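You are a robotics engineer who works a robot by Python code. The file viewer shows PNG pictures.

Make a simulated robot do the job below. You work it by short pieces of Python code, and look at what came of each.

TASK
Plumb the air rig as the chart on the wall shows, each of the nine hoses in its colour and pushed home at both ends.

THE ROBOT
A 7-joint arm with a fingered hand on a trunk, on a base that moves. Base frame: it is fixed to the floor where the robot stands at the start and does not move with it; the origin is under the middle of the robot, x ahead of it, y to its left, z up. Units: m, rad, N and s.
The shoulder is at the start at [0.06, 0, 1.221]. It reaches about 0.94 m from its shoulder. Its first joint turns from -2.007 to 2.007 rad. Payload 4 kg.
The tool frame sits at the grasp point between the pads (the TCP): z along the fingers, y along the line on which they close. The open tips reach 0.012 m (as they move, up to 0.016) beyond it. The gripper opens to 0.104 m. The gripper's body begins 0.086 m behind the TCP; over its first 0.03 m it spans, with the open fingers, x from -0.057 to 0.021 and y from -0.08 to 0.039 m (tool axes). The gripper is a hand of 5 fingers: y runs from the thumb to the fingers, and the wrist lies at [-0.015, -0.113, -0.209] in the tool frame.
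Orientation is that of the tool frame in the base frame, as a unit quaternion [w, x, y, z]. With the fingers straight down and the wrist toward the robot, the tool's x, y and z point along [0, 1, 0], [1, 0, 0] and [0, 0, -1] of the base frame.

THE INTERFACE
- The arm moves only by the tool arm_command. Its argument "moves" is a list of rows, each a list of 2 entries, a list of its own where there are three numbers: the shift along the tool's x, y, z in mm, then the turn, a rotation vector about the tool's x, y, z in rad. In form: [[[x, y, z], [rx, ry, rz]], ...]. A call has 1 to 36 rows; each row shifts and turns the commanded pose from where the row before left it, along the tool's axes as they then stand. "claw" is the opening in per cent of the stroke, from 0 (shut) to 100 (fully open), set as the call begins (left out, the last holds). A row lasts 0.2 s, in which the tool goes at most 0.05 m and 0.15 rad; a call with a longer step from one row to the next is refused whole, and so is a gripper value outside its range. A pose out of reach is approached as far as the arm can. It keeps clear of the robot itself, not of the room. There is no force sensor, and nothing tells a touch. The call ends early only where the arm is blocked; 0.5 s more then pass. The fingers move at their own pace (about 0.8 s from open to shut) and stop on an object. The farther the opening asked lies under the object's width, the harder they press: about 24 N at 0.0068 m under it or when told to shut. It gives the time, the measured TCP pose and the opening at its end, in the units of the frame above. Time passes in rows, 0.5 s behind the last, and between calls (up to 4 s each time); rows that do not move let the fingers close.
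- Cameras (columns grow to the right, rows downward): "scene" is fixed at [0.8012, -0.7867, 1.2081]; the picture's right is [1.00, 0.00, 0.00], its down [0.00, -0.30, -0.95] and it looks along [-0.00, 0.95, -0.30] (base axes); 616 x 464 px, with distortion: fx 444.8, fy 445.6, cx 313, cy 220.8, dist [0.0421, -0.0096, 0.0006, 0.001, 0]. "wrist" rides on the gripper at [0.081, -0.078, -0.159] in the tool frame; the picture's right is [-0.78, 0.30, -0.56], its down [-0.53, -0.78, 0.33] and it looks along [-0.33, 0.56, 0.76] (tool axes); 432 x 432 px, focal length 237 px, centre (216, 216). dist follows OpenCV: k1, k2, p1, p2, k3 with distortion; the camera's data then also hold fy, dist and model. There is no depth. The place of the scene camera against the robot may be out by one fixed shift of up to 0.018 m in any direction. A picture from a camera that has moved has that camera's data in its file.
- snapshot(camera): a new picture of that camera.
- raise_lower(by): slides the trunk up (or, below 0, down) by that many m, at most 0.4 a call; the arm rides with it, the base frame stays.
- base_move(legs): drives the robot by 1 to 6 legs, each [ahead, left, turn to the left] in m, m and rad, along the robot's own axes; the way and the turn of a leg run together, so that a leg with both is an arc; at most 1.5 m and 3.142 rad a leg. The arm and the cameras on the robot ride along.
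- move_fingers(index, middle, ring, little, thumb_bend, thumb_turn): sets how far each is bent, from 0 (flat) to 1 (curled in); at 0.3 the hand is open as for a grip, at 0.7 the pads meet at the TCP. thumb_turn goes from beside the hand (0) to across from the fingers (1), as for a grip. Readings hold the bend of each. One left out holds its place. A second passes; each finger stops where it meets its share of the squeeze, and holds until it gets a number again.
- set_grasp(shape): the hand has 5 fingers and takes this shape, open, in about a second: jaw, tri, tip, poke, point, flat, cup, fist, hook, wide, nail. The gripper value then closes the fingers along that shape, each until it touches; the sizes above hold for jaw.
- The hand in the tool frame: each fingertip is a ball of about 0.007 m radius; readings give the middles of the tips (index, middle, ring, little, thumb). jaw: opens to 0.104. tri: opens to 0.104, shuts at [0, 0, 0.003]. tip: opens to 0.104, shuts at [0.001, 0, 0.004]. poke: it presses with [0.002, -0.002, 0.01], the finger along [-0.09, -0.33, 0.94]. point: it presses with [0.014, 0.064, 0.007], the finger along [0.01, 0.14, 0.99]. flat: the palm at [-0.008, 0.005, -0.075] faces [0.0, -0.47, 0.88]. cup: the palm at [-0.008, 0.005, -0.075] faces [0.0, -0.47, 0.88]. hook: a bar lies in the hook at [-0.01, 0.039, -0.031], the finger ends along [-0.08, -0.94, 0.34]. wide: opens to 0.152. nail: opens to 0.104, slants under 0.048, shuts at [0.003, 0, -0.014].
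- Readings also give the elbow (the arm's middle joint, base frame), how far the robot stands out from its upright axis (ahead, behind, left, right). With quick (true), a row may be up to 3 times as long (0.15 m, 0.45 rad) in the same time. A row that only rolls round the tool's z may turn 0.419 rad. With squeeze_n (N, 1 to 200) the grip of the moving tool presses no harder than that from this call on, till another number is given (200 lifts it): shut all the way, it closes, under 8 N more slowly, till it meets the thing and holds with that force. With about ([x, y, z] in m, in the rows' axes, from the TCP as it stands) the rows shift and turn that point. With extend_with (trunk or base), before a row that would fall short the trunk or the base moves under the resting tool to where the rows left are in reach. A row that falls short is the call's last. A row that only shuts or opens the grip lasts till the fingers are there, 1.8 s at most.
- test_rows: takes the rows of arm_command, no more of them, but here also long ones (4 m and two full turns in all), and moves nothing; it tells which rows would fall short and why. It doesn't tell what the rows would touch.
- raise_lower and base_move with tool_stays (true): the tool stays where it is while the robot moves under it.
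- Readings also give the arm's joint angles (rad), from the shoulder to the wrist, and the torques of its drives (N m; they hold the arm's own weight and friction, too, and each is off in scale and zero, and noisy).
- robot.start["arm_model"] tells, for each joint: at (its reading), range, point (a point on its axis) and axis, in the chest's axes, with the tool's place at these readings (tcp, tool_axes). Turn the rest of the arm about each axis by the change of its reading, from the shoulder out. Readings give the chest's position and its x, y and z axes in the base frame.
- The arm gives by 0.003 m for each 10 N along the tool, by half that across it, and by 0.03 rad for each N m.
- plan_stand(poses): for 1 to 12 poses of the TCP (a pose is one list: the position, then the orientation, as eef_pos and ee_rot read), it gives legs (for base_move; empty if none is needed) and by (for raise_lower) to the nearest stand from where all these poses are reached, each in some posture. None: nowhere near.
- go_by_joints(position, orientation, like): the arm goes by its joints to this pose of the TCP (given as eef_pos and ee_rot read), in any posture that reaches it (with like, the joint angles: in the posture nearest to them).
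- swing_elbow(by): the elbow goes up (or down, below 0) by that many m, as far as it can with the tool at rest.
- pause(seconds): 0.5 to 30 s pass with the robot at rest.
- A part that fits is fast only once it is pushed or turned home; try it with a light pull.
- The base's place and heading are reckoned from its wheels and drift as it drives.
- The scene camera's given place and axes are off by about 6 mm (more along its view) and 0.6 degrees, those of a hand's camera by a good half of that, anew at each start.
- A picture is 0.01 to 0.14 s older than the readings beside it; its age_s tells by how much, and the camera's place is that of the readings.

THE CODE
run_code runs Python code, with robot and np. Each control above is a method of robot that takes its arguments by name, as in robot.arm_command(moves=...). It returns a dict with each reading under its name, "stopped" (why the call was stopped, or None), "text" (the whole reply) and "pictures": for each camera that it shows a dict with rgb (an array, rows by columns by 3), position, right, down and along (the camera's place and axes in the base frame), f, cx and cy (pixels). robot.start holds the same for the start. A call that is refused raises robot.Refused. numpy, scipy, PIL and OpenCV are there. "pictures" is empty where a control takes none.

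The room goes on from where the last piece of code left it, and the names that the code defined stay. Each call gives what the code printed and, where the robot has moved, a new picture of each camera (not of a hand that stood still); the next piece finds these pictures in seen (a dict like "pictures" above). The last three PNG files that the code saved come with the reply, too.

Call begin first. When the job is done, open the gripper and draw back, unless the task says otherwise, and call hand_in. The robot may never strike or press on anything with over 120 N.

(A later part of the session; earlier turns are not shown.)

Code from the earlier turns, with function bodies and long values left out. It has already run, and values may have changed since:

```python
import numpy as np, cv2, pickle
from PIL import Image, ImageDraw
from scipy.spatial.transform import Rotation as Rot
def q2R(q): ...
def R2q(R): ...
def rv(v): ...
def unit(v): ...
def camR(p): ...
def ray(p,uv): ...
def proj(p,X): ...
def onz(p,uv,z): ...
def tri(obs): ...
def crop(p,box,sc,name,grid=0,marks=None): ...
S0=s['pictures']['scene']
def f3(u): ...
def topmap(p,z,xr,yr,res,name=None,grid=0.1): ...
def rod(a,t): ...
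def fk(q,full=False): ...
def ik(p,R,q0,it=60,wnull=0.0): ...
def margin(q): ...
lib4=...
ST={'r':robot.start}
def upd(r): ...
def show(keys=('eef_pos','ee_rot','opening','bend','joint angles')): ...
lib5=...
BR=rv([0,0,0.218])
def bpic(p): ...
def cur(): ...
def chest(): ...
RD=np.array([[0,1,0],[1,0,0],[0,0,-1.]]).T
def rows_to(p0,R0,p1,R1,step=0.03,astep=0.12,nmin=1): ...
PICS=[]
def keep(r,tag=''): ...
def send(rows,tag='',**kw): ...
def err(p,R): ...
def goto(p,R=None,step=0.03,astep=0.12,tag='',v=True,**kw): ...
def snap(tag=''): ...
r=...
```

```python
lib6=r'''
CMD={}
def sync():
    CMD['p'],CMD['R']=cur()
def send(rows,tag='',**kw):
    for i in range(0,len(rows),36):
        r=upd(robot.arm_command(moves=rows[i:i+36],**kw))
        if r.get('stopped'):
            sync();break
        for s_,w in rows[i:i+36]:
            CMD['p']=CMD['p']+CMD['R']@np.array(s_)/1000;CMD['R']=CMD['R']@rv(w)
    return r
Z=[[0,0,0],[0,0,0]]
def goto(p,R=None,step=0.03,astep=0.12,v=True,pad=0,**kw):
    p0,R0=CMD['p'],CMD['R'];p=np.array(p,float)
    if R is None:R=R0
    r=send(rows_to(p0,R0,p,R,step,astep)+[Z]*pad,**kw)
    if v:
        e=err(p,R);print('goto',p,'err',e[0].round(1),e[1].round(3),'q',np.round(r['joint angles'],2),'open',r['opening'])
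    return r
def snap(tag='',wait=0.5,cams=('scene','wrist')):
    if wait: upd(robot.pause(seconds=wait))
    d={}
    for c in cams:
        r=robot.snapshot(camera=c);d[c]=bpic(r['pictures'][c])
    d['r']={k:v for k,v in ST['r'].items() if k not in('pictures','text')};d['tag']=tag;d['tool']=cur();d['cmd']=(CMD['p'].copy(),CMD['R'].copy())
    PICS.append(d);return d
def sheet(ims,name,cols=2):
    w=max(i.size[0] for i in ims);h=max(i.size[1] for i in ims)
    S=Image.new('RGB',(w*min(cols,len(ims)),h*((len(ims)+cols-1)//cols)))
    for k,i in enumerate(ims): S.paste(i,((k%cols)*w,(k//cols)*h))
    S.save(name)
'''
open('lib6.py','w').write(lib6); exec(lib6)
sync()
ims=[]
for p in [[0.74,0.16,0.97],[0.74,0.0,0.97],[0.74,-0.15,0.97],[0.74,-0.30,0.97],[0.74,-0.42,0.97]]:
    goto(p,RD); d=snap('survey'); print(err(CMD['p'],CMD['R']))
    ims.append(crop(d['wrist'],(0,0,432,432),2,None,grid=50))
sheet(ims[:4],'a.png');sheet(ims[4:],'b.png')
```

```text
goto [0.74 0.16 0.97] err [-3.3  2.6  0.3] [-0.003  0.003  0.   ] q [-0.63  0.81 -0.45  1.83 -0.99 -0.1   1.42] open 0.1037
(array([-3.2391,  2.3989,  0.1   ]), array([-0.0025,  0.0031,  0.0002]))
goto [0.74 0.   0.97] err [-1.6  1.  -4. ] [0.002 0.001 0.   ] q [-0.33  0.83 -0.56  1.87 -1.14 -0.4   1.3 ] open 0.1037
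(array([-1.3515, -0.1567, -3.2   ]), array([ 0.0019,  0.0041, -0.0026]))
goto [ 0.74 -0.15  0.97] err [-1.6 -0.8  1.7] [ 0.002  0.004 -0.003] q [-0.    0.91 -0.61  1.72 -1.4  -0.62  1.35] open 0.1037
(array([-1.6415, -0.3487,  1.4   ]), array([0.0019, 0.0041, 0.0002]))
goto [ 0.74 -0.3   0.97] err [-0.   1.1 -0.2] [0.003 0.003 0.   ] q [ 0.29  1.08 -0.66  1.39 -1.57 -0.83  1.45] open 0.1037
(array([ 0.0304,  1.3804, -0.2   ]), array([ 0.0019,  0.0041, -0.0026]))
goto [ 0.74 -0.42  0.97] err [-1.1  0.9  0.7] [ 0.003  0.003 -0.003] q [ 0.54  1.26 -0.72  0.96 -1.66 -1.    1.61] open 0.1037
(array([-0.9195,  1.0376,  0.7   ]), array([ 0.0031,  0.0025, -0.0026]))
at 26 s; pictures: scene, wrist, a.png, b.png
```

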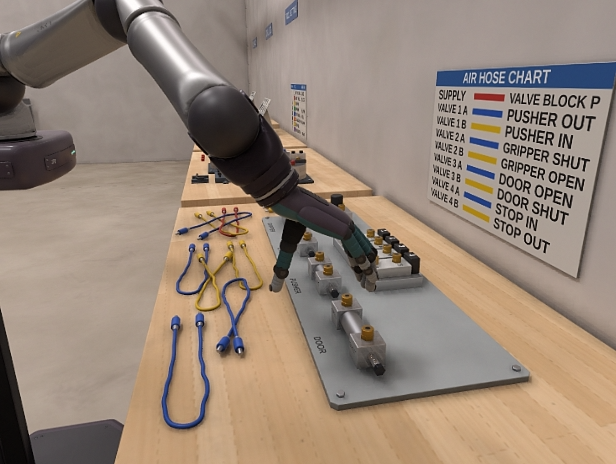

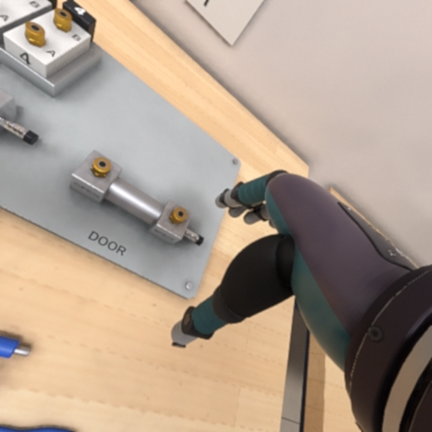

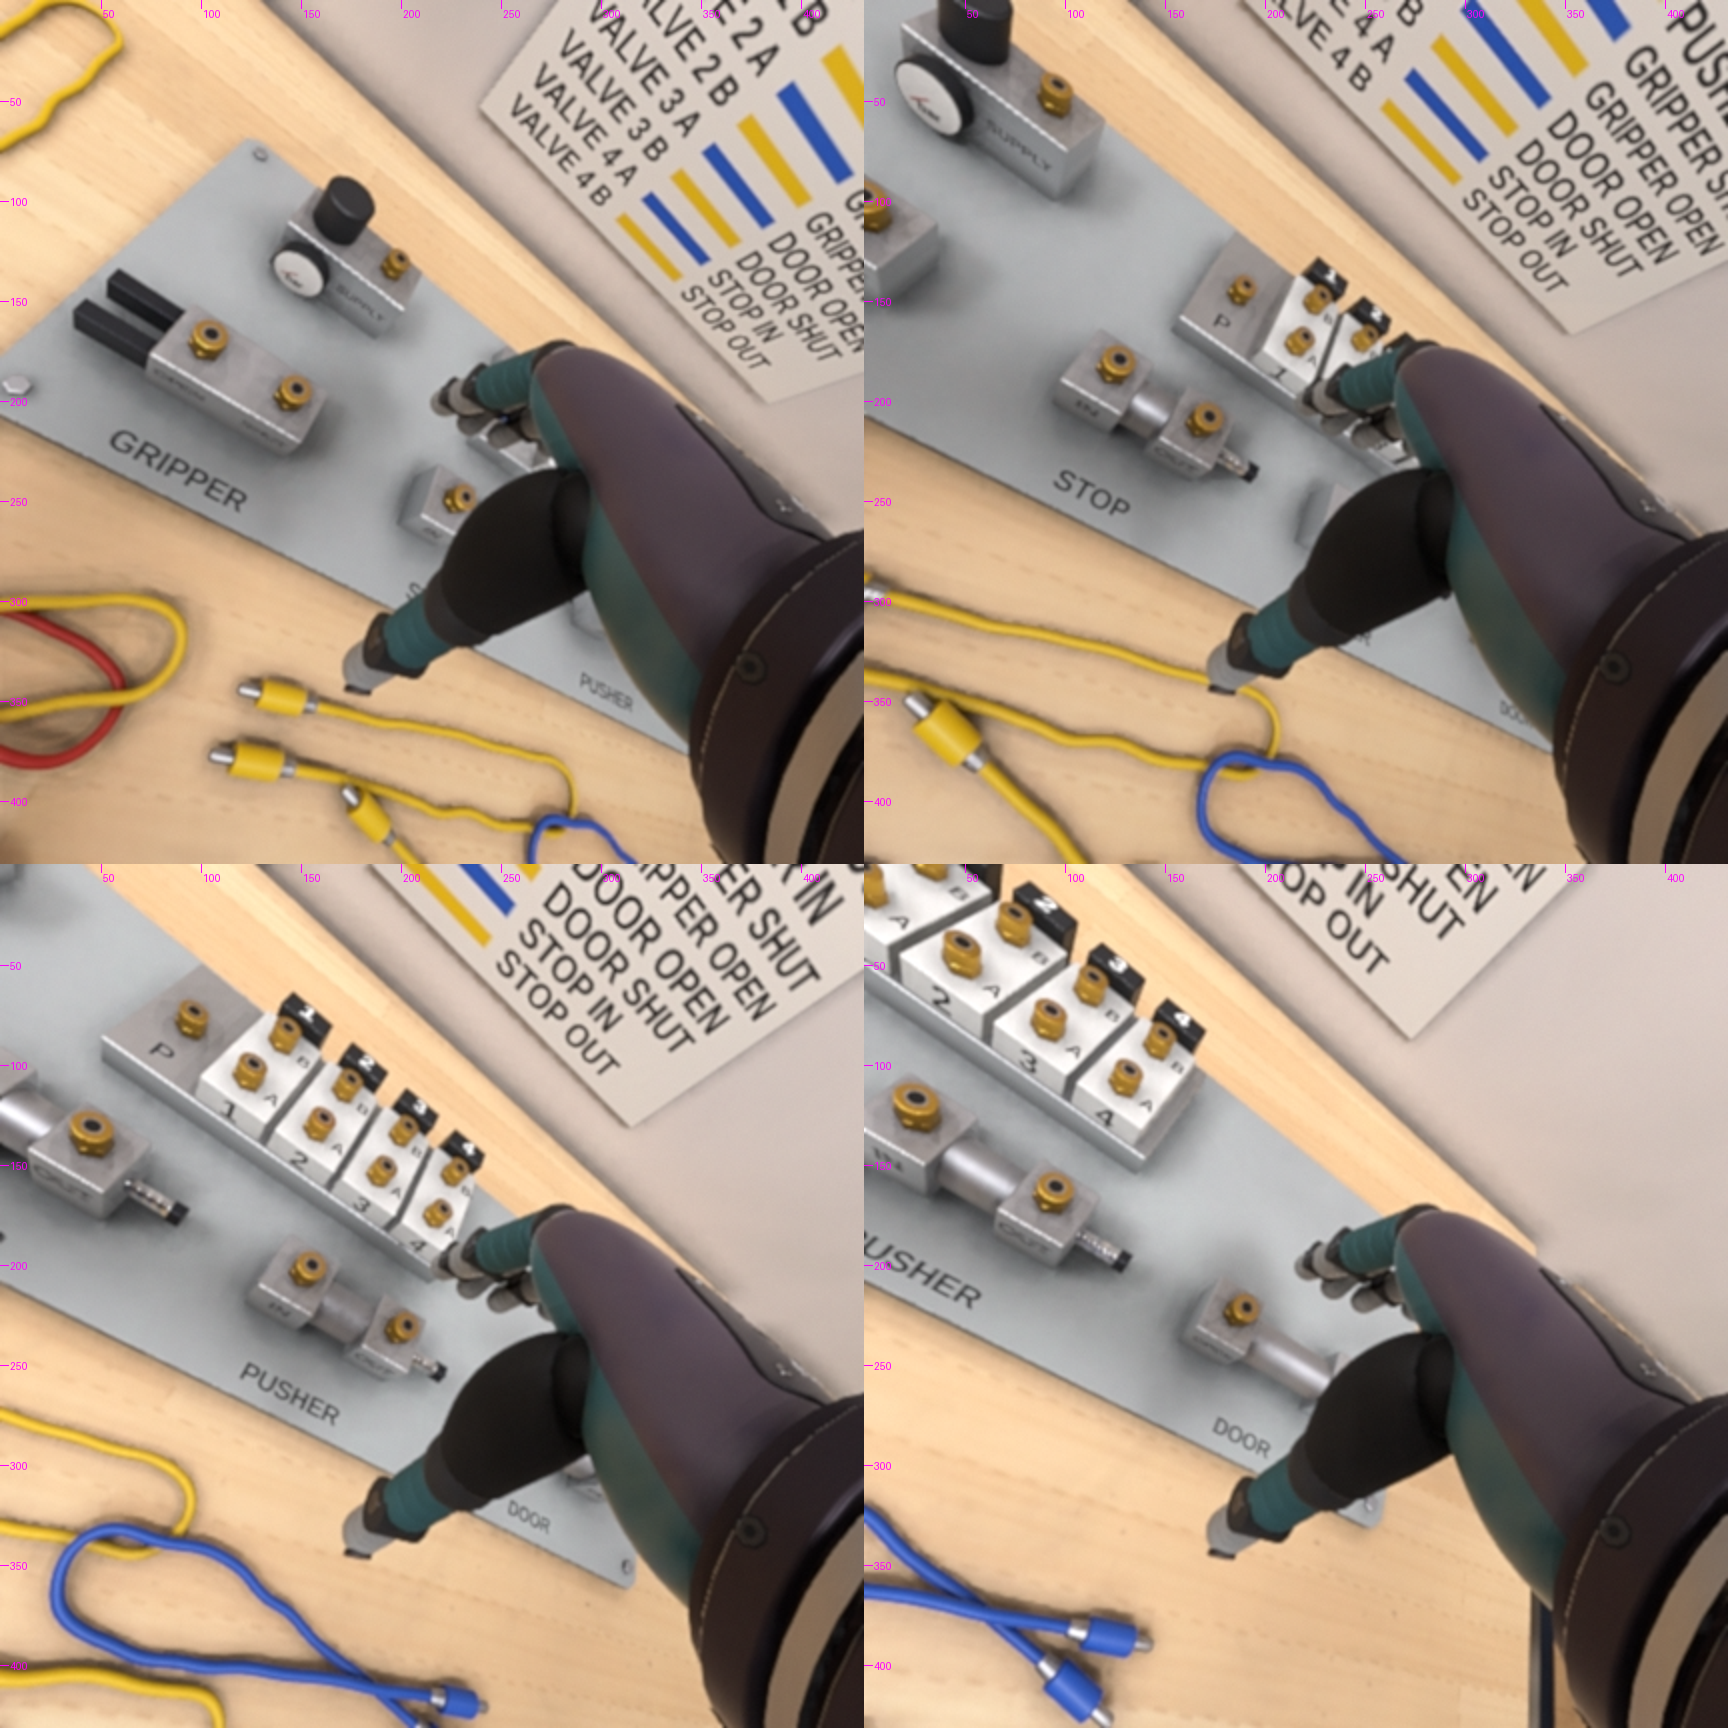

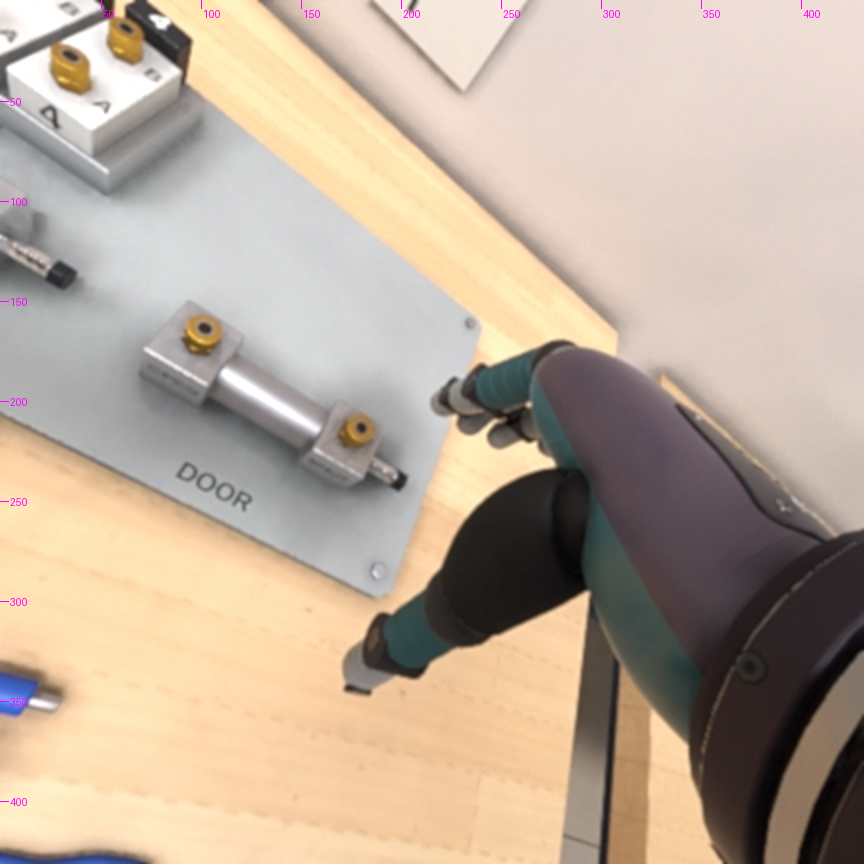

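```python
def f2(u): return ((u[0]+.5)/2-.5,(u[1]+.5)/2-.5)
clicks={0:{'Gopen':(211,333),'Gshut':(298,386),'SUP':(398,258),'Sin':(463,494)},
1:{'SUP':(193,89),'Sin':(255,357),'Sout':(345,413),'P':(379,284),'1A':(437,335),'1B':(456,294)},
2:{'Sout':(92,261),'P':(191,147),'1A':(250,200),'1B':(285,163),'2A':(320,253),'2B':(347,216),'3A':(382,300),'3B':(405,261),'4A':(438,343),'4B':(457,302),'Pin':(311,398),'Pout':(404,458)},
3:{'2A':(98,80),'2B':(149,50),'3A':(185,146),'3B':(227,114),'4A':(262,206),'4B':(296,169),'Pin':(52,236),'Pout':(191,321),'Dopen':(380,439)},
4:{'4A':(69,55),'4B':(125,30),'Dopen':(204,327),'Dshut':(359,426)}}
FIT={}
for n in ['Gopen','Gshut','SUP','Sin','Sout','P','1A','1B','2A','2B','3A','3B','4A','4B','Pin','Pout','Dopen','Dshut']:
    o=[(PICS[i]['wrist'],f2(c[n])) for i,c in clicks.items() if n in c]
    if len(o)>1:
        X,e=tri(o);FIT[n]=X;print(n,X,e)
    else:
        FIT[n]=onz(o[0][0],o[0][1],0.87);print(n,FIT[n],'(single)')
sheet([crop(PICS[4]['wrist'],(60,140,210,260),6,None),crop(PICS[0]['wrist'],(60,140,210,260),6,None),crop(PICS[3]['wrist'],(0,90,150,210),6,None),crop(PICS[1]['wrist'],(0,330,150,432),6,None)],'a.png')
```

```text
Gopen [0.8151 0.2791 0.87  ] (single)
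Gshut [0.8174 0.223  0.87  ] (single)
SUP [0.9453 0.2127 0.888 ] [1.4, 1.4]
Sin [0.8121 0.0927 0.8773] [0.7, 0.7]
Sout [0.8115 0.0331 0.8795] [0.1, 0.1]
P [0.9352 0.053  0.8639] [0.7, 0.7]
1A [0.909  0.0009 0.8843] [0.8, 0.8]
1B [0.9551 0.0011 0.887 ] [0.7, 0.7]
2A [ 0.9116 -0.0506  0.8824] [0.7, 0.7]
2B [ 0.958  -0.0503  0.8836] [0.3, 0.3]
3A [ 0.9129 -0.1023  0.8818] [0.6, 0.6]
3B [ 0.9598 -0.1026  0.8831] [0.9, 0.9]
4A [ 0.9116 -0.1541  0.8836] [0.6, 1.6, 1.1]
4B [ 0.9594 -0.1543  0.8846] [1.1, 1.0, 0.3]
Pin [ 0.8141 -0.0952  0.8751] [2.1, 2.1]
Pout [ 0.8163 -0.1671  0.8735] [1.1, 1.1]
Dopen [ 0.8163 -0.2942  0.8753] [0.2, 0.2]
Dshut [ 0.8202 -0.4004  0.87  ] (single)
at 26 s; pictures: a.png
```

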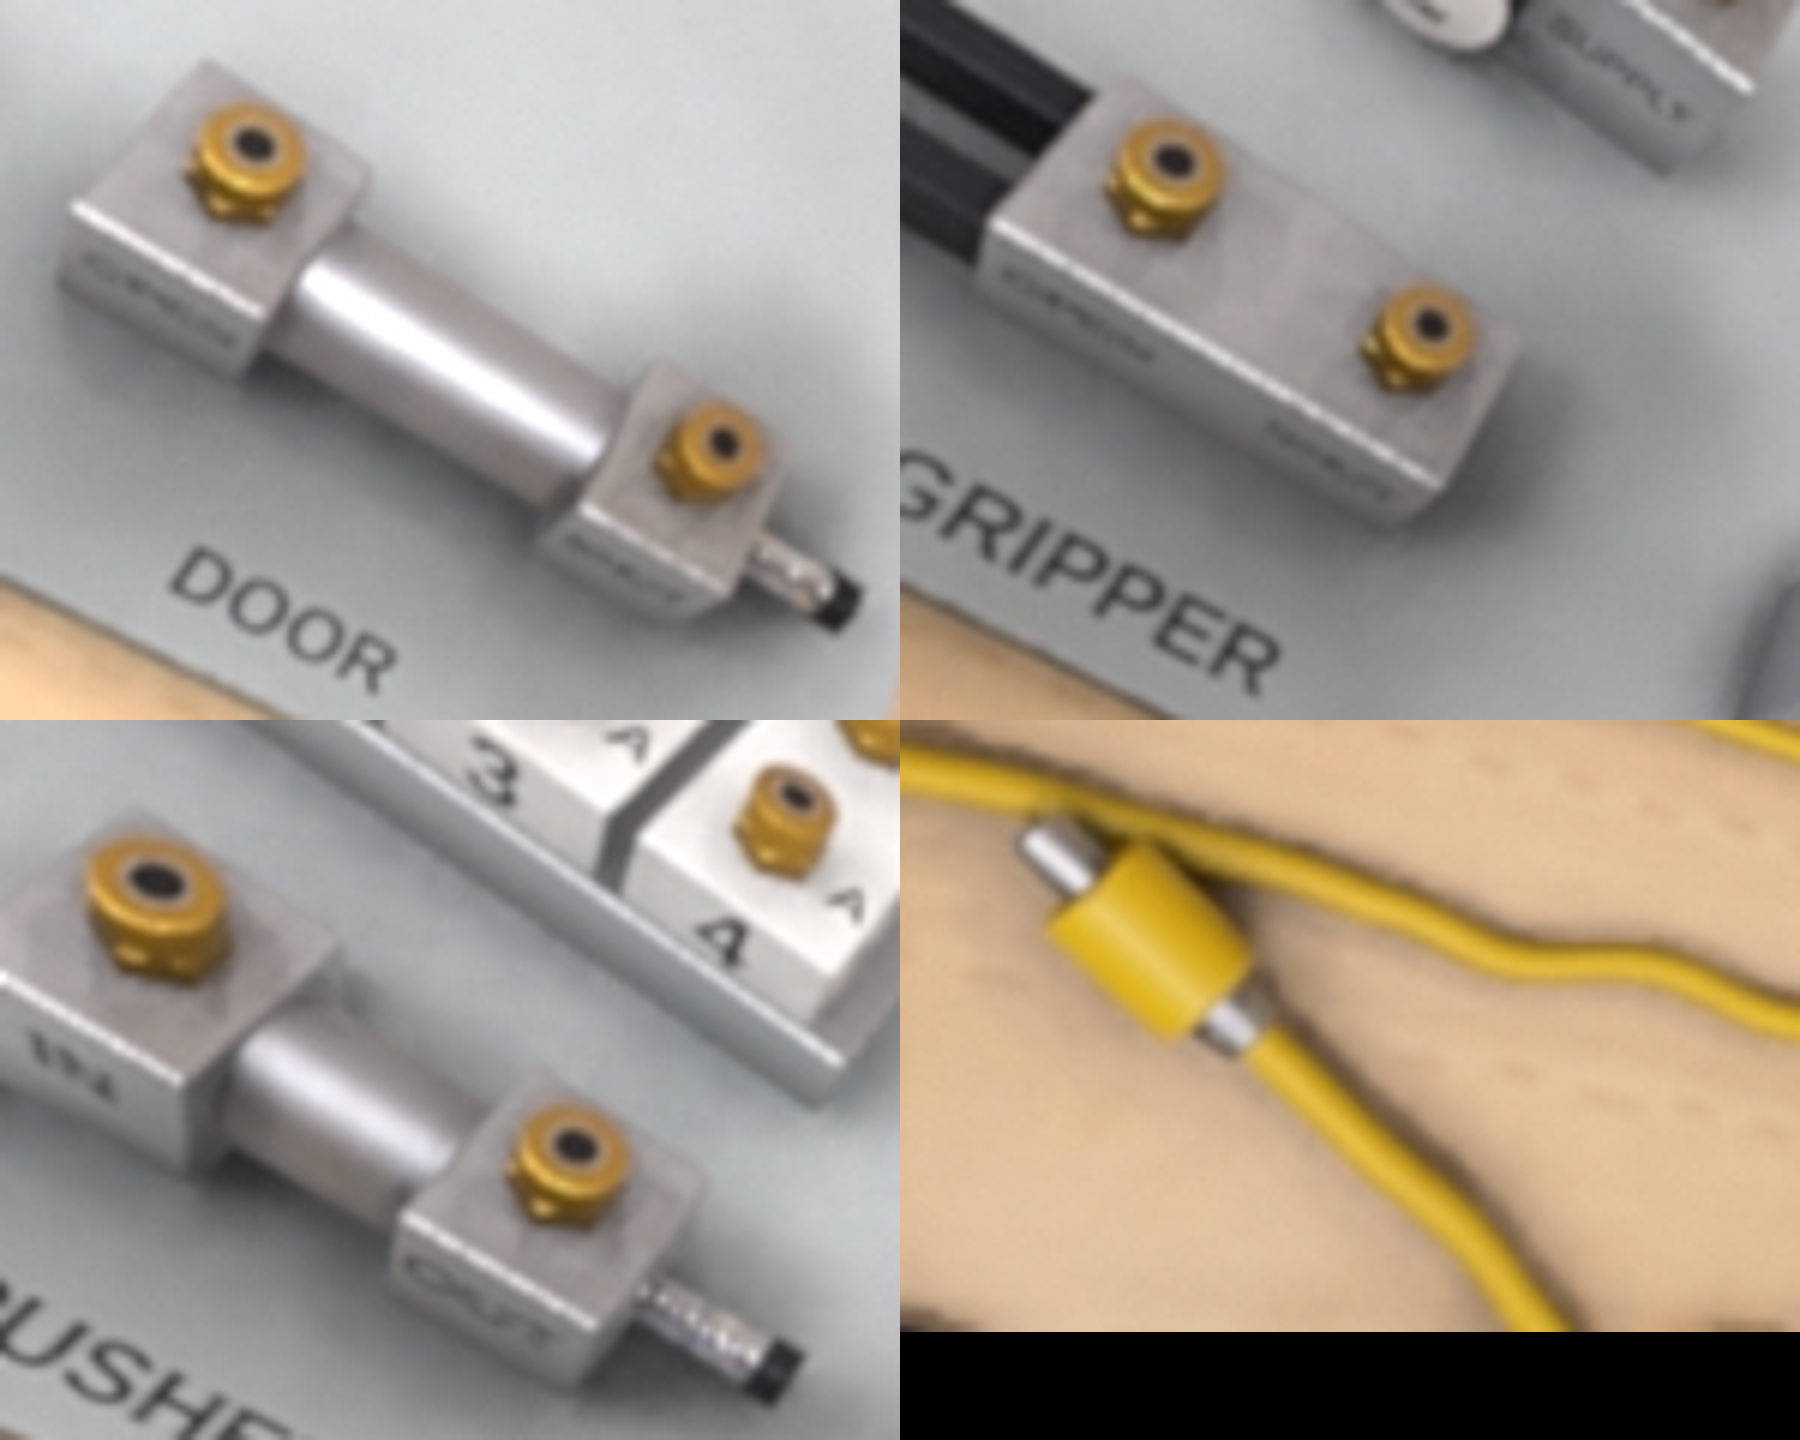

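```python
goto([0.58,-0.50,1.10],RD)
ims=[];ims2=[]
def hs(tag):
    d=snap(tag);r=d['r'];print(tag,r['opening'],r['bend'],r['fingertips'])
    c=proj(d['scene'],d['tool'][0])
    ims.append(crop(d['scene'],(c[0]-130,c[1]-170,c[0]+110,c[1]+30),3,None));ims2.append(crop(d['wrist'],(120,130,360,370),3,None))
for sh in ['tip','nail','tri']:
    upd(robot.set_grasp(shape=sh))
    for cl in [35,15]:
        send([Z]*4,claw=cl);hs(sh+str(cl))
sheet(ims,'a.png',2);sheet(ims2,'b.png',2)
```

```text
goto [ 0.58 -0.5   1.1 ] err [ 0.5  1.1 -1.3] [0.003 0.003 0.   ] q [ 0.75  1.04 -0.82  1.05 -1.76 -1.31  1.49] open 0.1037
tip35 0.0359 [0.56, 0.93, 0.95, 0.96, 0.57, 1.0] [[0.0001, 0.0254, 0.0035], [-0.0084, -0.0038, -0.0471], [-0.025, -0.007, -0.0546], [-0.0363, -0.0082, -0.0621], [0.0007, -0.0259, 0.003]]
tip15 0.0127 [0.64, 0.93, 0.95, 0.96, 0.65, 1.0] [[0.0011, 0.0139, 0.0044], [-0.0084, -0.0038, -0.0471], [-0.0253, -0.0069, -0.0559], [-0.0363, -0.0082, -0.0621], [0.0005, -0.0156, 0.0028]]
nail35 0.0367 [0.67, 0.93, 0.95, 0.96, 0.46, 1.0] [[0.0021, 0.0261, -0.0138], [-0.0084, -0.0038, -0.0471], [-0.0252, -0.0071, -0.0545], [-0.0364, -0.0083, -0.062], [0.002, -0.0258, -0.0149]]
nail15 0.0157 [0.73, 0.93, 0.95, 0.96, 0.5, 1.0] [[0.0032, 0.0151, -0.0139], [-0.0084, -0.0038, -0.0471], [-0.0252, -0.0071, -0.0545], [-0.036, -0.0072, -0.0625], [0.0024, -0.0162, -0.0149]]
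tri35 0.0371 [0.56, 0.56, 0.95, 0.96, 0.55, 1.0] [[0.0087, 0.026, 0.0038], [-0.0093, 0.025, 0.0038], [-0.0252, -0.0071, -0.0545], [-0.036, -0.0072, -0.0625], [0.0006, -0.026, 0.003]]
tri15 0.015 [0.63, 0.64, 0.95, 0.96, 0.64, 1.0] [[0.0092, 0.0156, 0.0039], [-0.0092, 0.015, 0.0041], [-0.0252, -0.0071, -0.0545], [-0.037, -0.008, -0.061], [0.0002, -0.016, 0.0028]]
at 46 s; pictures: scene, wrist, a.png
```

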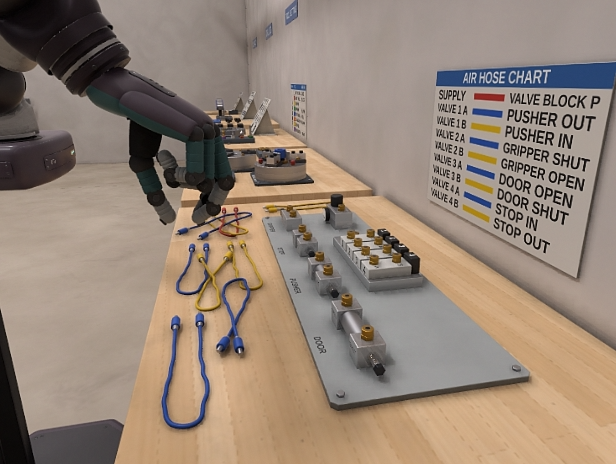

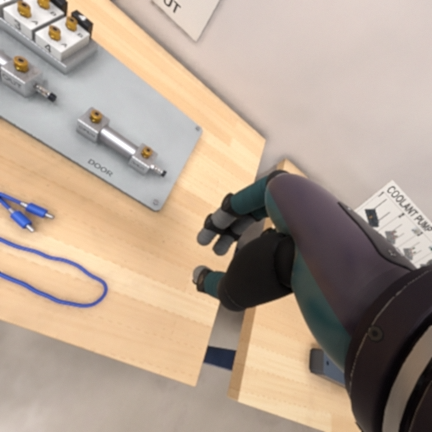

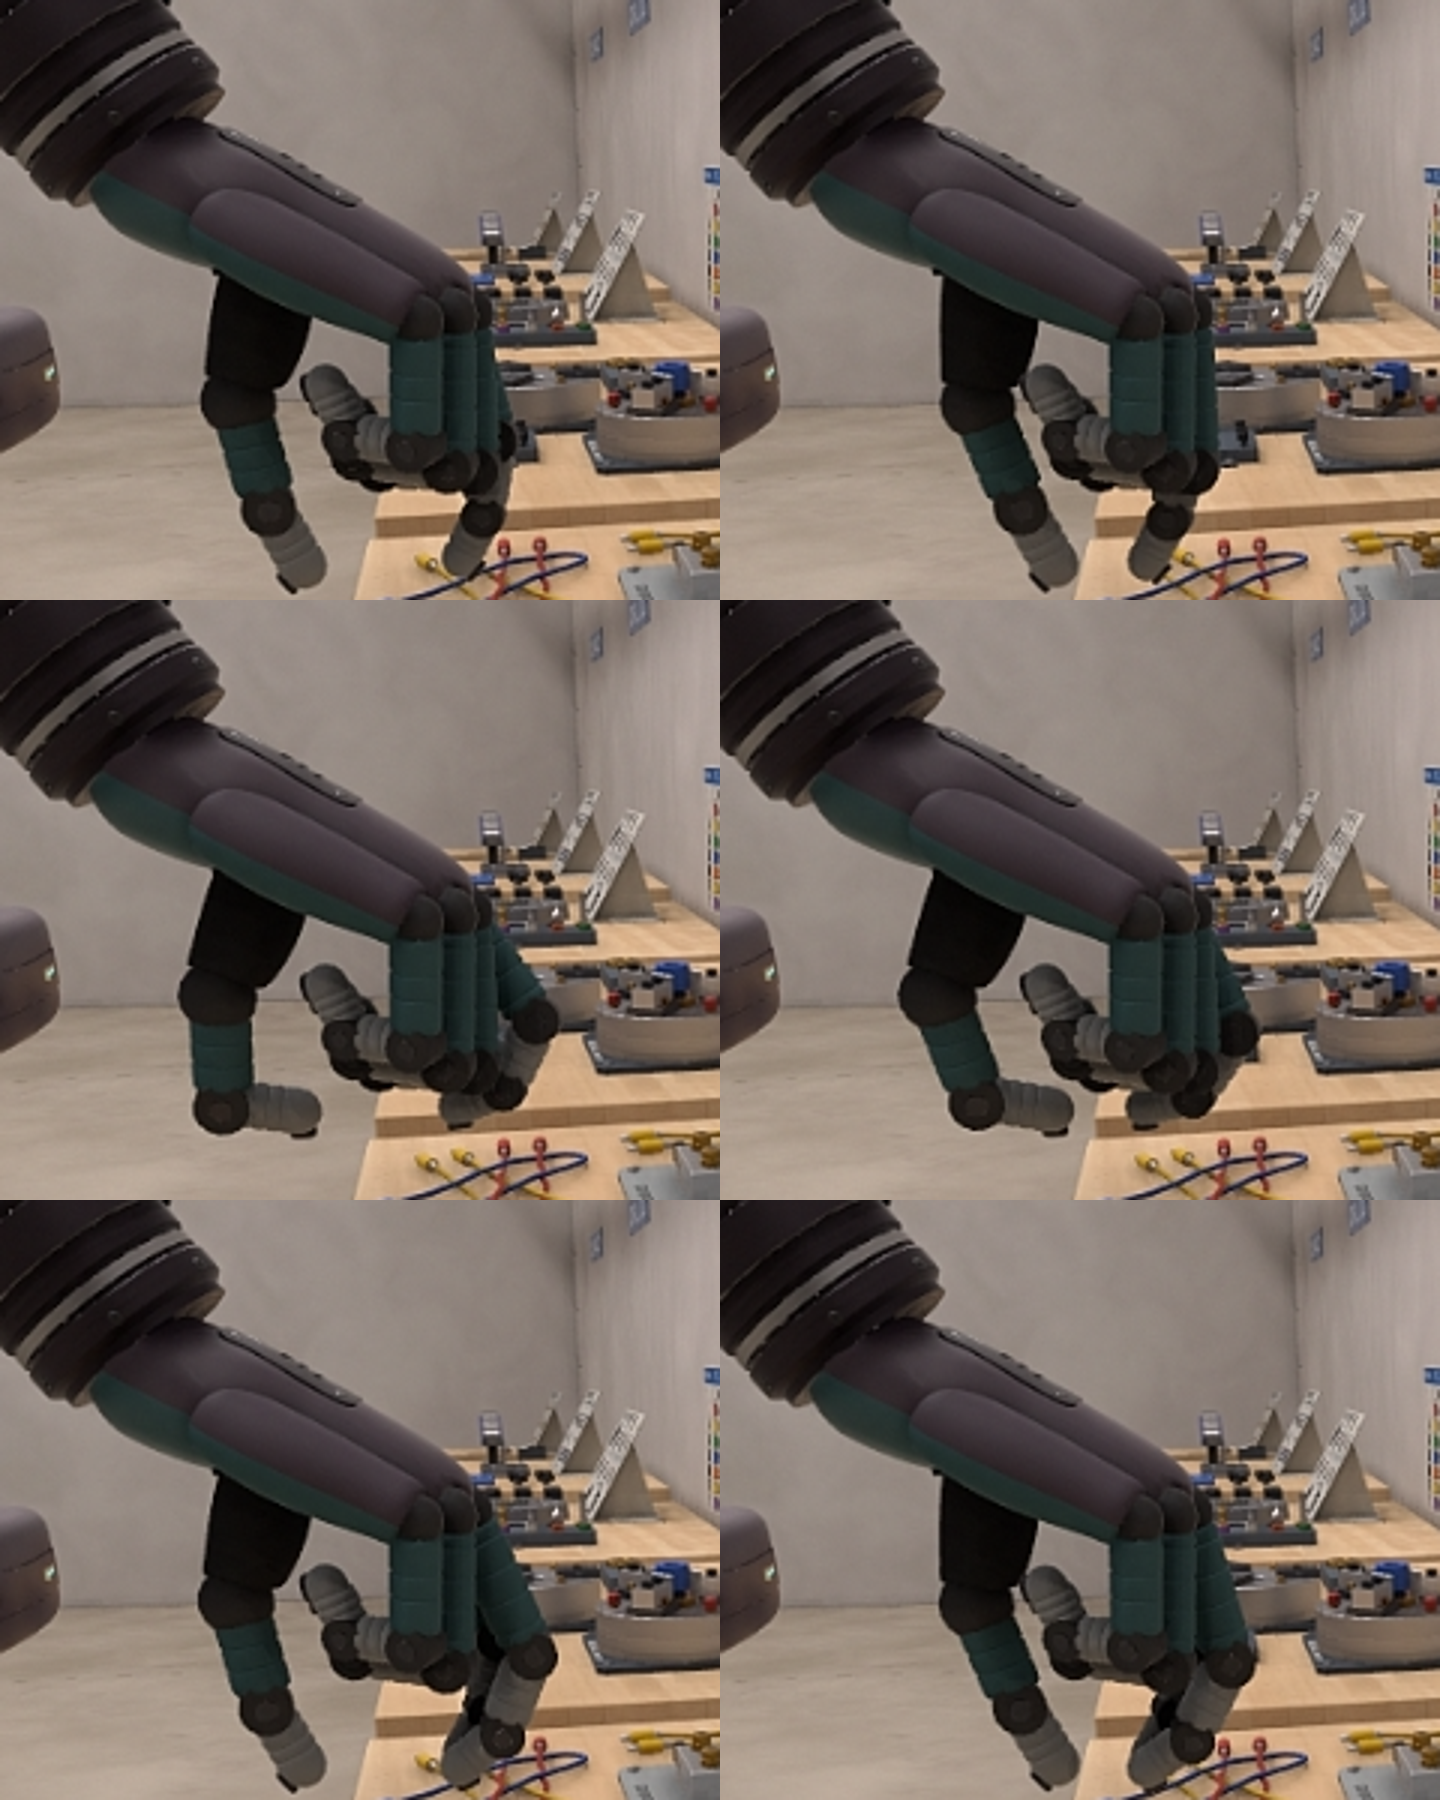

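View /workdir/runs/start0/b.png

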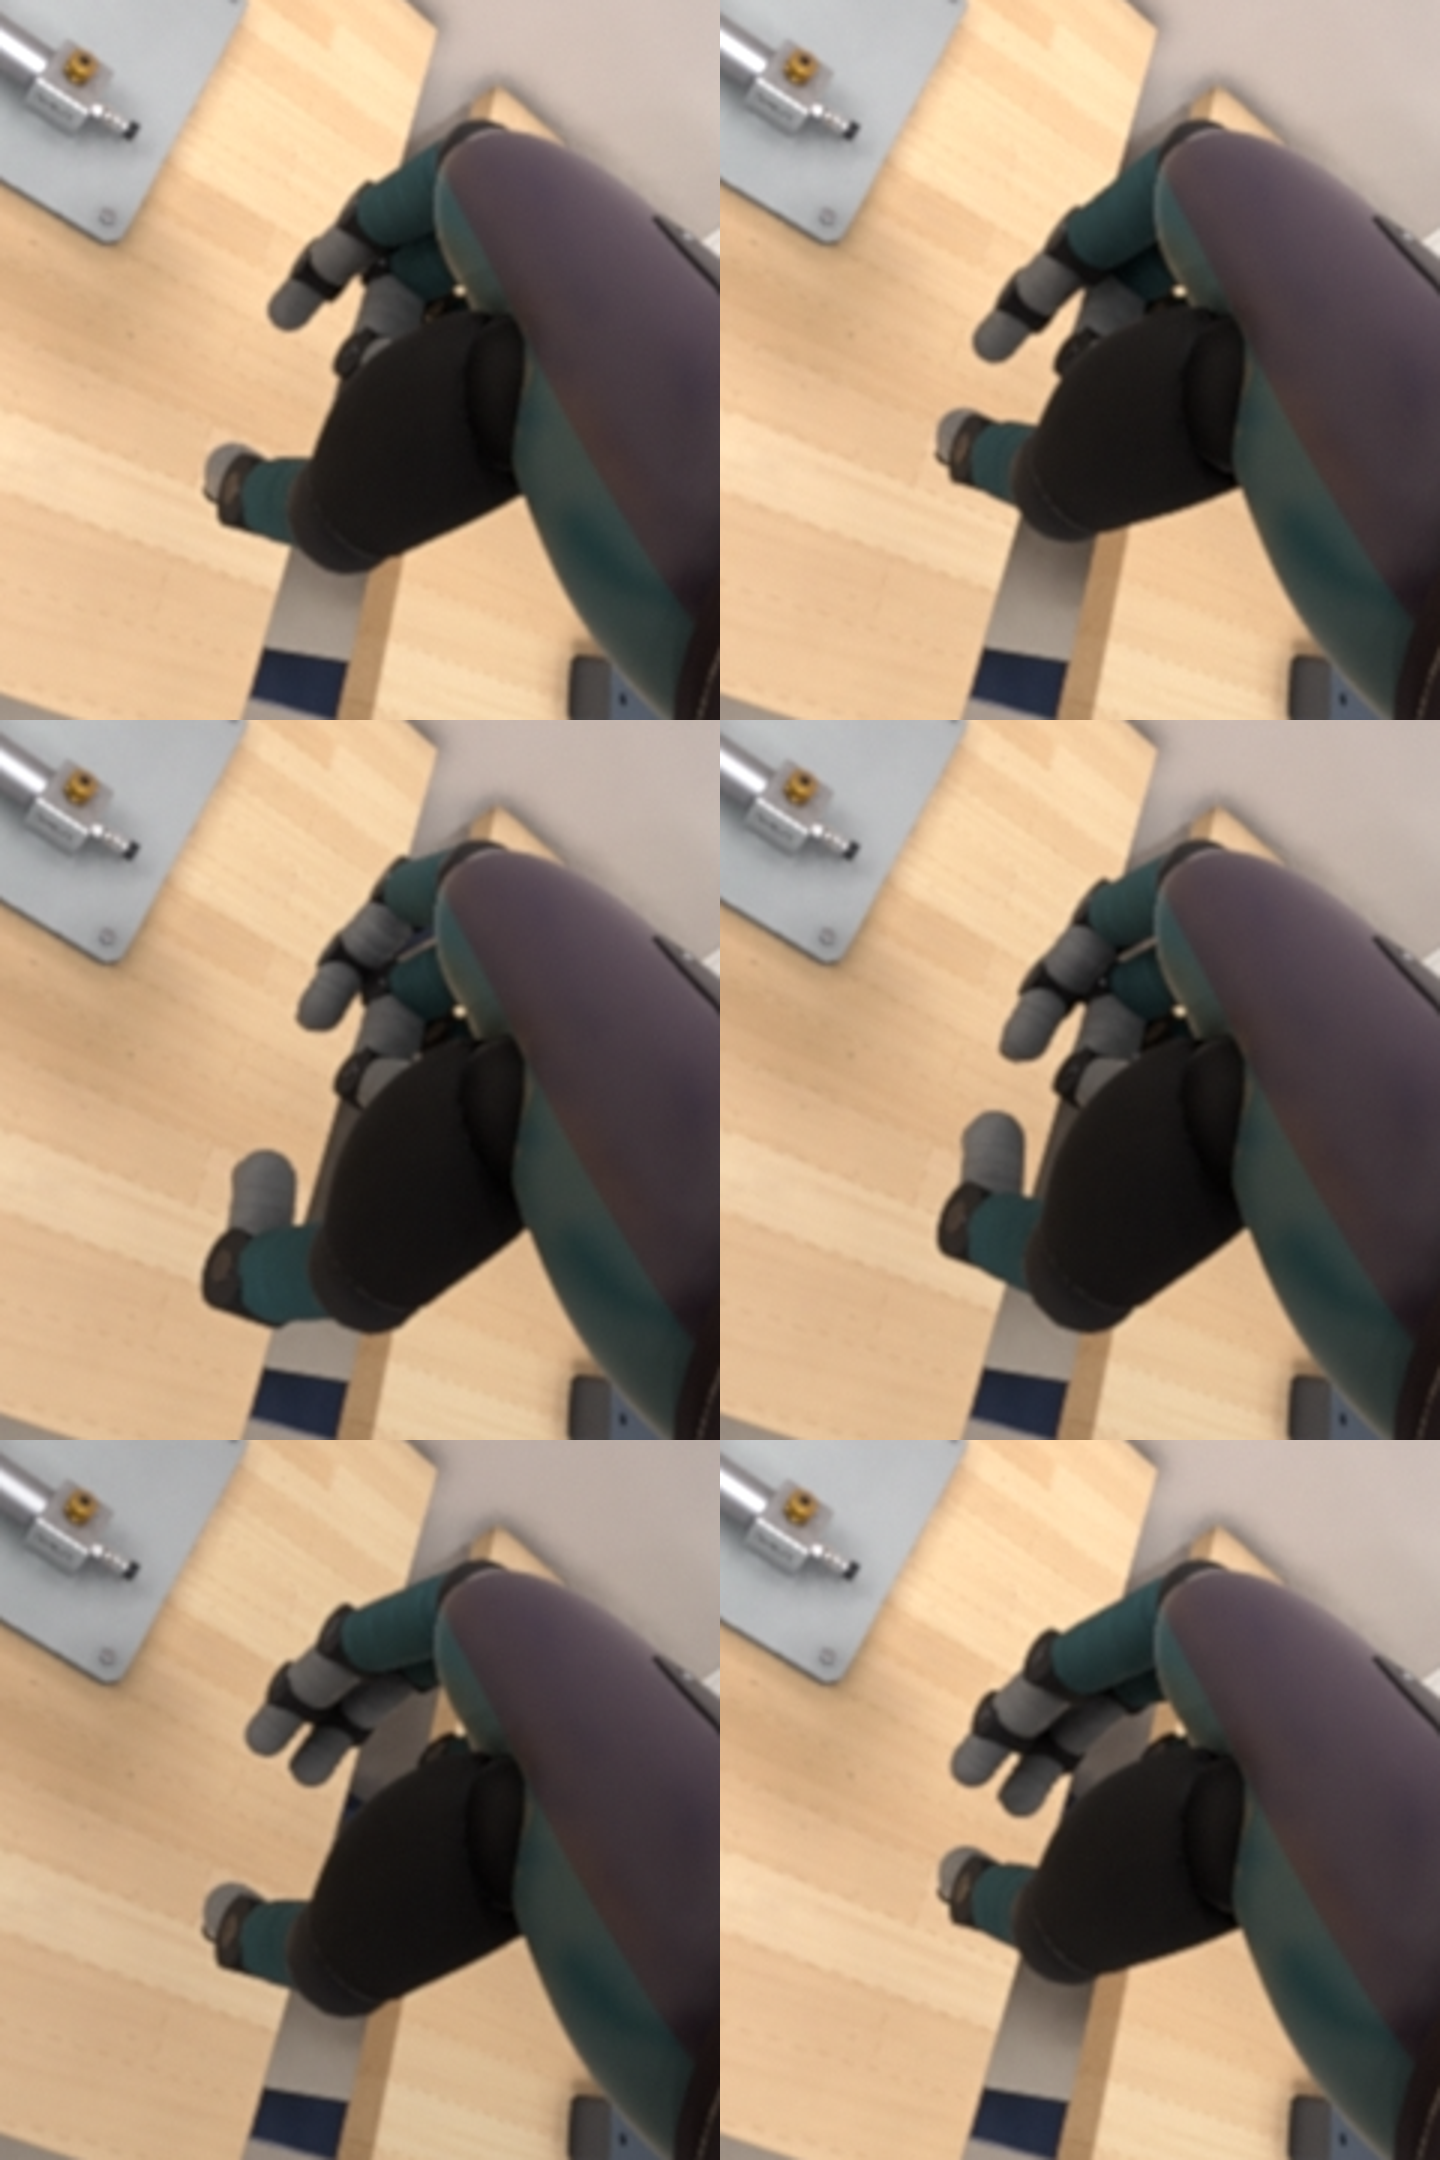

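```python
upd(robot.set_grasp(shape='tip'));send([Z]*4,claw=16)
# tool y toward the scene camera
sc=bpic(S0)['position'];print(sc)
p=np.array([0.58,-0.50,1.13])
y=unit(sc-p);x=unit(np.cross(y,[0,0,-1]));z=np.cross(x,y);R=np.array([x,y,z]).T
print(R)
print(robot.test_rows(moves=rows_to(CMD['p'],CMD['R'],p,R))['text'])
goto(p,R);d=snap('tip side')
c=proj(d['scene'],d['tool'][0])
P,RR=d['tool']
marks=[tuple(proj(d['scene'],P+RR@np.array(t))) for t in d['r']['fingertips']]+[tuple(proj(d['scene'],P+RR@np.array([0.081,-0.078,-0.159])))]
crop(d['scene'],(c[0]-150,c[1]-220,c[0]+150,c[1]+30),4,'a.png',marks=marks)
```

```text
[ 0.6121 -0.9414  1.2081]
[[ 0.9974  0.0714  0.0126]
 [ 0.0725 -0.9822 -0.1733]
 [ 0.      0.1738 -0.9848]]
every row is in reach
fingertips at the last pose, as now bent (base frame): [[0.678, -0.378, 1.128], [0.662, -0.355, 1.175], [0.645, -0.355, 1.182], [0.633, -0.356, 1.189], [0.669, -0.349, 1.124]]
goto [ 0.58 -0.5   1.13] err [-1.2  1.1 -0.3] [ 0.002 -0.002  0.012] q [ 0.1   1.43 -1.69  1.48 -1.6  -0.88  3.  ] open 0.0132
at 54 s; pictures: scene, wrist, a.png
```

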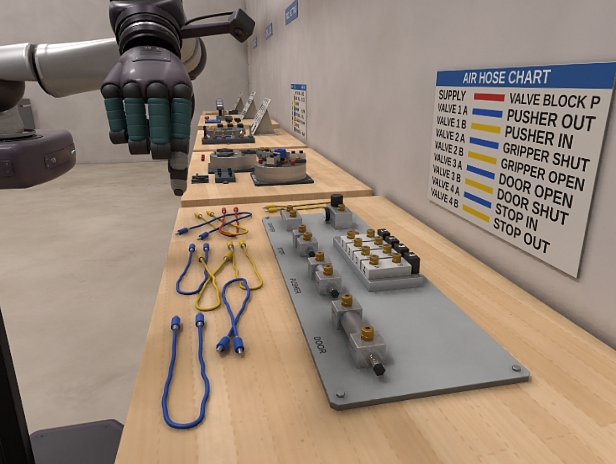

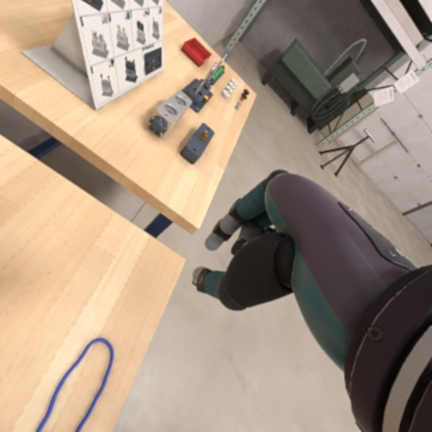

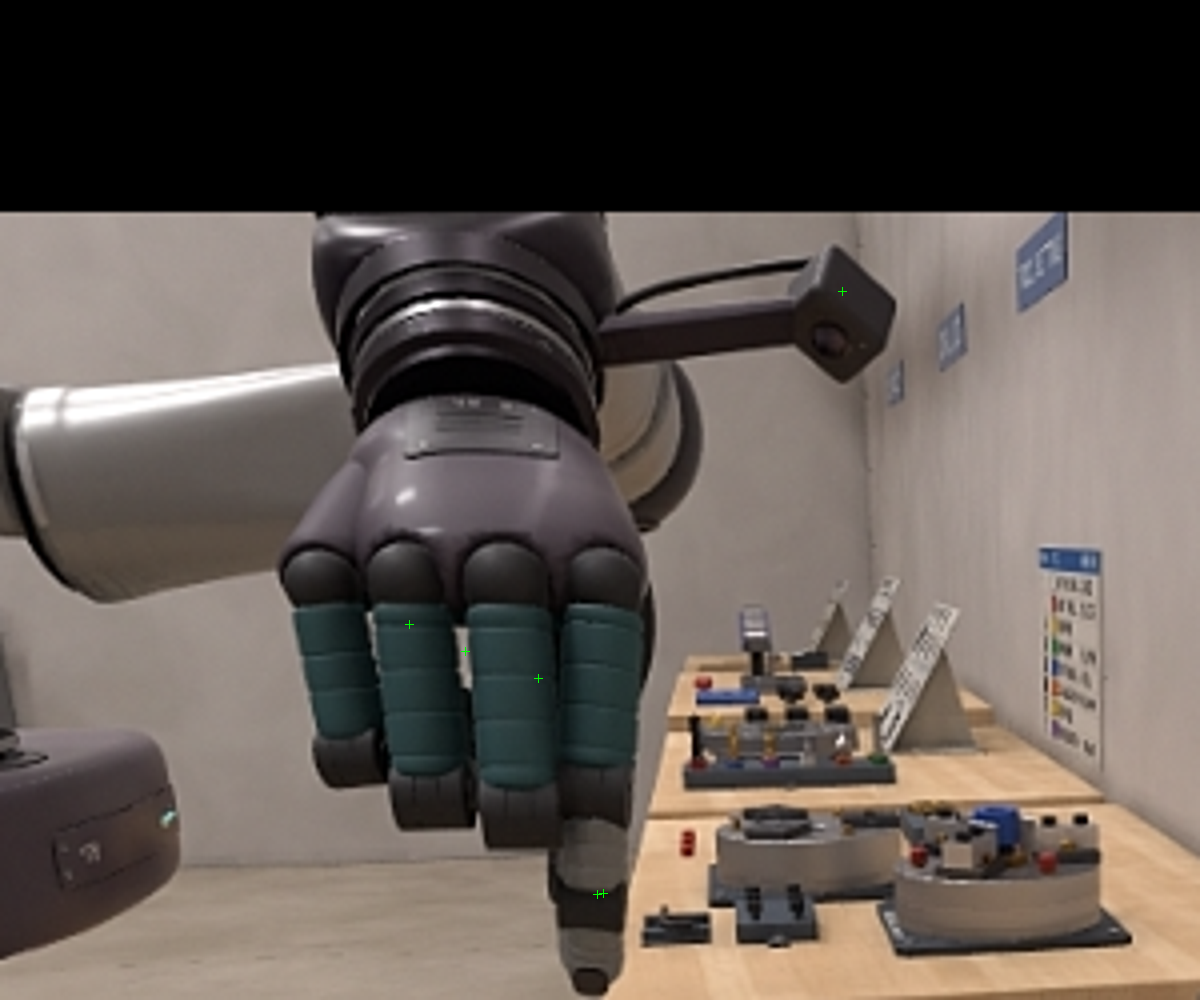

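```python
lib7=r'''
DN=np.array([0,0,-1.])
TH=np.radians(33)
def Rah(a,h,th=None):
    th=TH if th is None else th
    a=unit(a);h=unit(np.array(h)-a*np.dot(a,h))
    x=np.cos(th)*a-np.sin(th)*h;z=np.sin(th)*a+np.cos(th)*h
    return np.array([x,np.cross(z,x),z]).T
def hv(deg): return np.array([np.cos(np.radians(deg)),np.sin(np.radians(deg)),0])
def Rins(yaw,th=None): return Rah(DN,hv(yaw),th)
def Rpick(psi,th=None): return Rah(hv(psi),DN,th)
def tochest(p,R,dz=0,du=0,dv=0):
    c,CR=chest();return CR.T@(np.array(p)-c-[du,dv,dz]),CR.T@R
def qnow(): return np.array(ST['r']['joint angles'])
def simpath(q,p0,R0,p1,R1,n=20,wn=0.05,**k):
    w=Rot.from_matrix(R0.T@R1).as_rotvec();me=0;mm=9
    for i in range(1,n+1):
        q,e=ik(*tochest(p0+(np.array(p1)-p0)*i/n,R0@rv(w*i/n),**k),q,it=30,wnull=wn);me=max(me,e);mm=min(mm,margin(q))
    return q,me,mm
'''
open('lib7.py','w').write(lib7); exec(lib7)
goto([0.62,-0.2,1.05],RD)
q0=qnow();p0,R0=cur()
for n in ['Gopen','SUP','1B','4B','Sout','Dshut']:
    for yaw in [-60,-30,0,30]:
        q,e,m=simpath(q0,p0,R0,FIT[n]+[0,0,0.012],Rins(yaw))
        print(n,yaw,q.round(2),round(e,4),round(m,2))
```

```text
goto [ 0.62 -0.2   1.05] err [-0.6  0.6 -1.3] [ 0.005  0.004 -0.003] q [-0.29  1.22 -1.45  1.98 -1.2  -1.42  1.37] open 0.0132
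Gopen -60 [-1.17  1.59 -0.89  1.2  -0.69  0.37  0.99] 0.0 0.52
Gopen -30 [-1.28  1.74 -1.12  1.51  0.06 -0.46  0.24] 0.0 0.5
Gopen 0 [-0.91  1.51 -0.83  1.55 -0.29 -1.08 -0.25] 0.0 0.51
Gopen 30 [-0.43  1.38 -0.47  1.29 -1.08 -1.24 -0.5 ] 0.0 0.54
SUP -60 [-0.71  1.55 -0.65  0.82 -1.    0.43  0.86] 0.0 0.62
SUP -30 [-0.88  1.74 -1.21  1.15 -0.21 -0.47  0.38] 0.0 0.62
SUP 0 [-0.58  1.59 -0.93  1.08 -0.53 -1.   -0.04] 0.0 0.62
SUP 30 [-0.18  1.63 -0.62  0.58 -1.2  -1.26 -0.06] 0.0 0.54
1B -60 [-0.67  1.77 -1.26  1.11 -0.48 -0.18  0.84] 0.0 0.66
1B -30 [-0.49  1.66 -1.09  1.22 -0.27 -0.83  0.11] 0.0 0.66
1B 0 [-0.1   1.55 -0.77  0.96 -0.84 -1.19 -0.14] 0.0 0.66
1B 30 [ 0.36  1.92 -0.57  0.03 -1.46 -1.43  0.21] 0.1091 0.0
4B -60 [-0.37  1.79 -1.29  1.06 -0.27 -0.39  0.54] 0.0 0.68
4B -30 [-0.1   1.64 -1.    1.02 -0.47 -0.95  0.03] 0.0 0.67
4B 0 [ 0.3   1.68 -0.73  0.5  -1.07 -1.23  0.  ] 0.0 0.47
4B 30 [ 0.7   2.09 -0.64  0.03 -1.49 -1.56  0.43] 0.3569 0.0
Sout -60 [-1.09  1.82 -1.2   1.67 -0.09 -0.35  0.63] 0.0 0.58
Sout -30 [-0.76  1.58 -0.95  1.77 -0.08 -1.08 -0.1 ] 0.0 0.58
Sout 0 [-0.2   1.33 -0.58  1.6  -0.83 -1.33 -0.59] 0.0 0.6
Sout 30 [ 0.16  1.35 -0.3   1.21 -1.59 -1.39 -0.57] 0.0 0.59
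Dshut -60 [ 0.13  1.69 -1.07  1.17 -0.27 -0.88  0.07] 0.0 0.67
Dshut -30 [ 0.51  1.61 -0.78  0.86 -0.86 -1.21 -0.14] 0.0 0.66
Dshut 0 [ 0.94  1.94 -0.64  0.03 -1.4  -1.47  0.18] 0.2347 0.0
Dshut 30 [ 1.13  2.37 -0.47  0.03 -1.51 -1.97  0.8 ] 0.6032 0.0
at 58 s; pictures: scene, wrist
```

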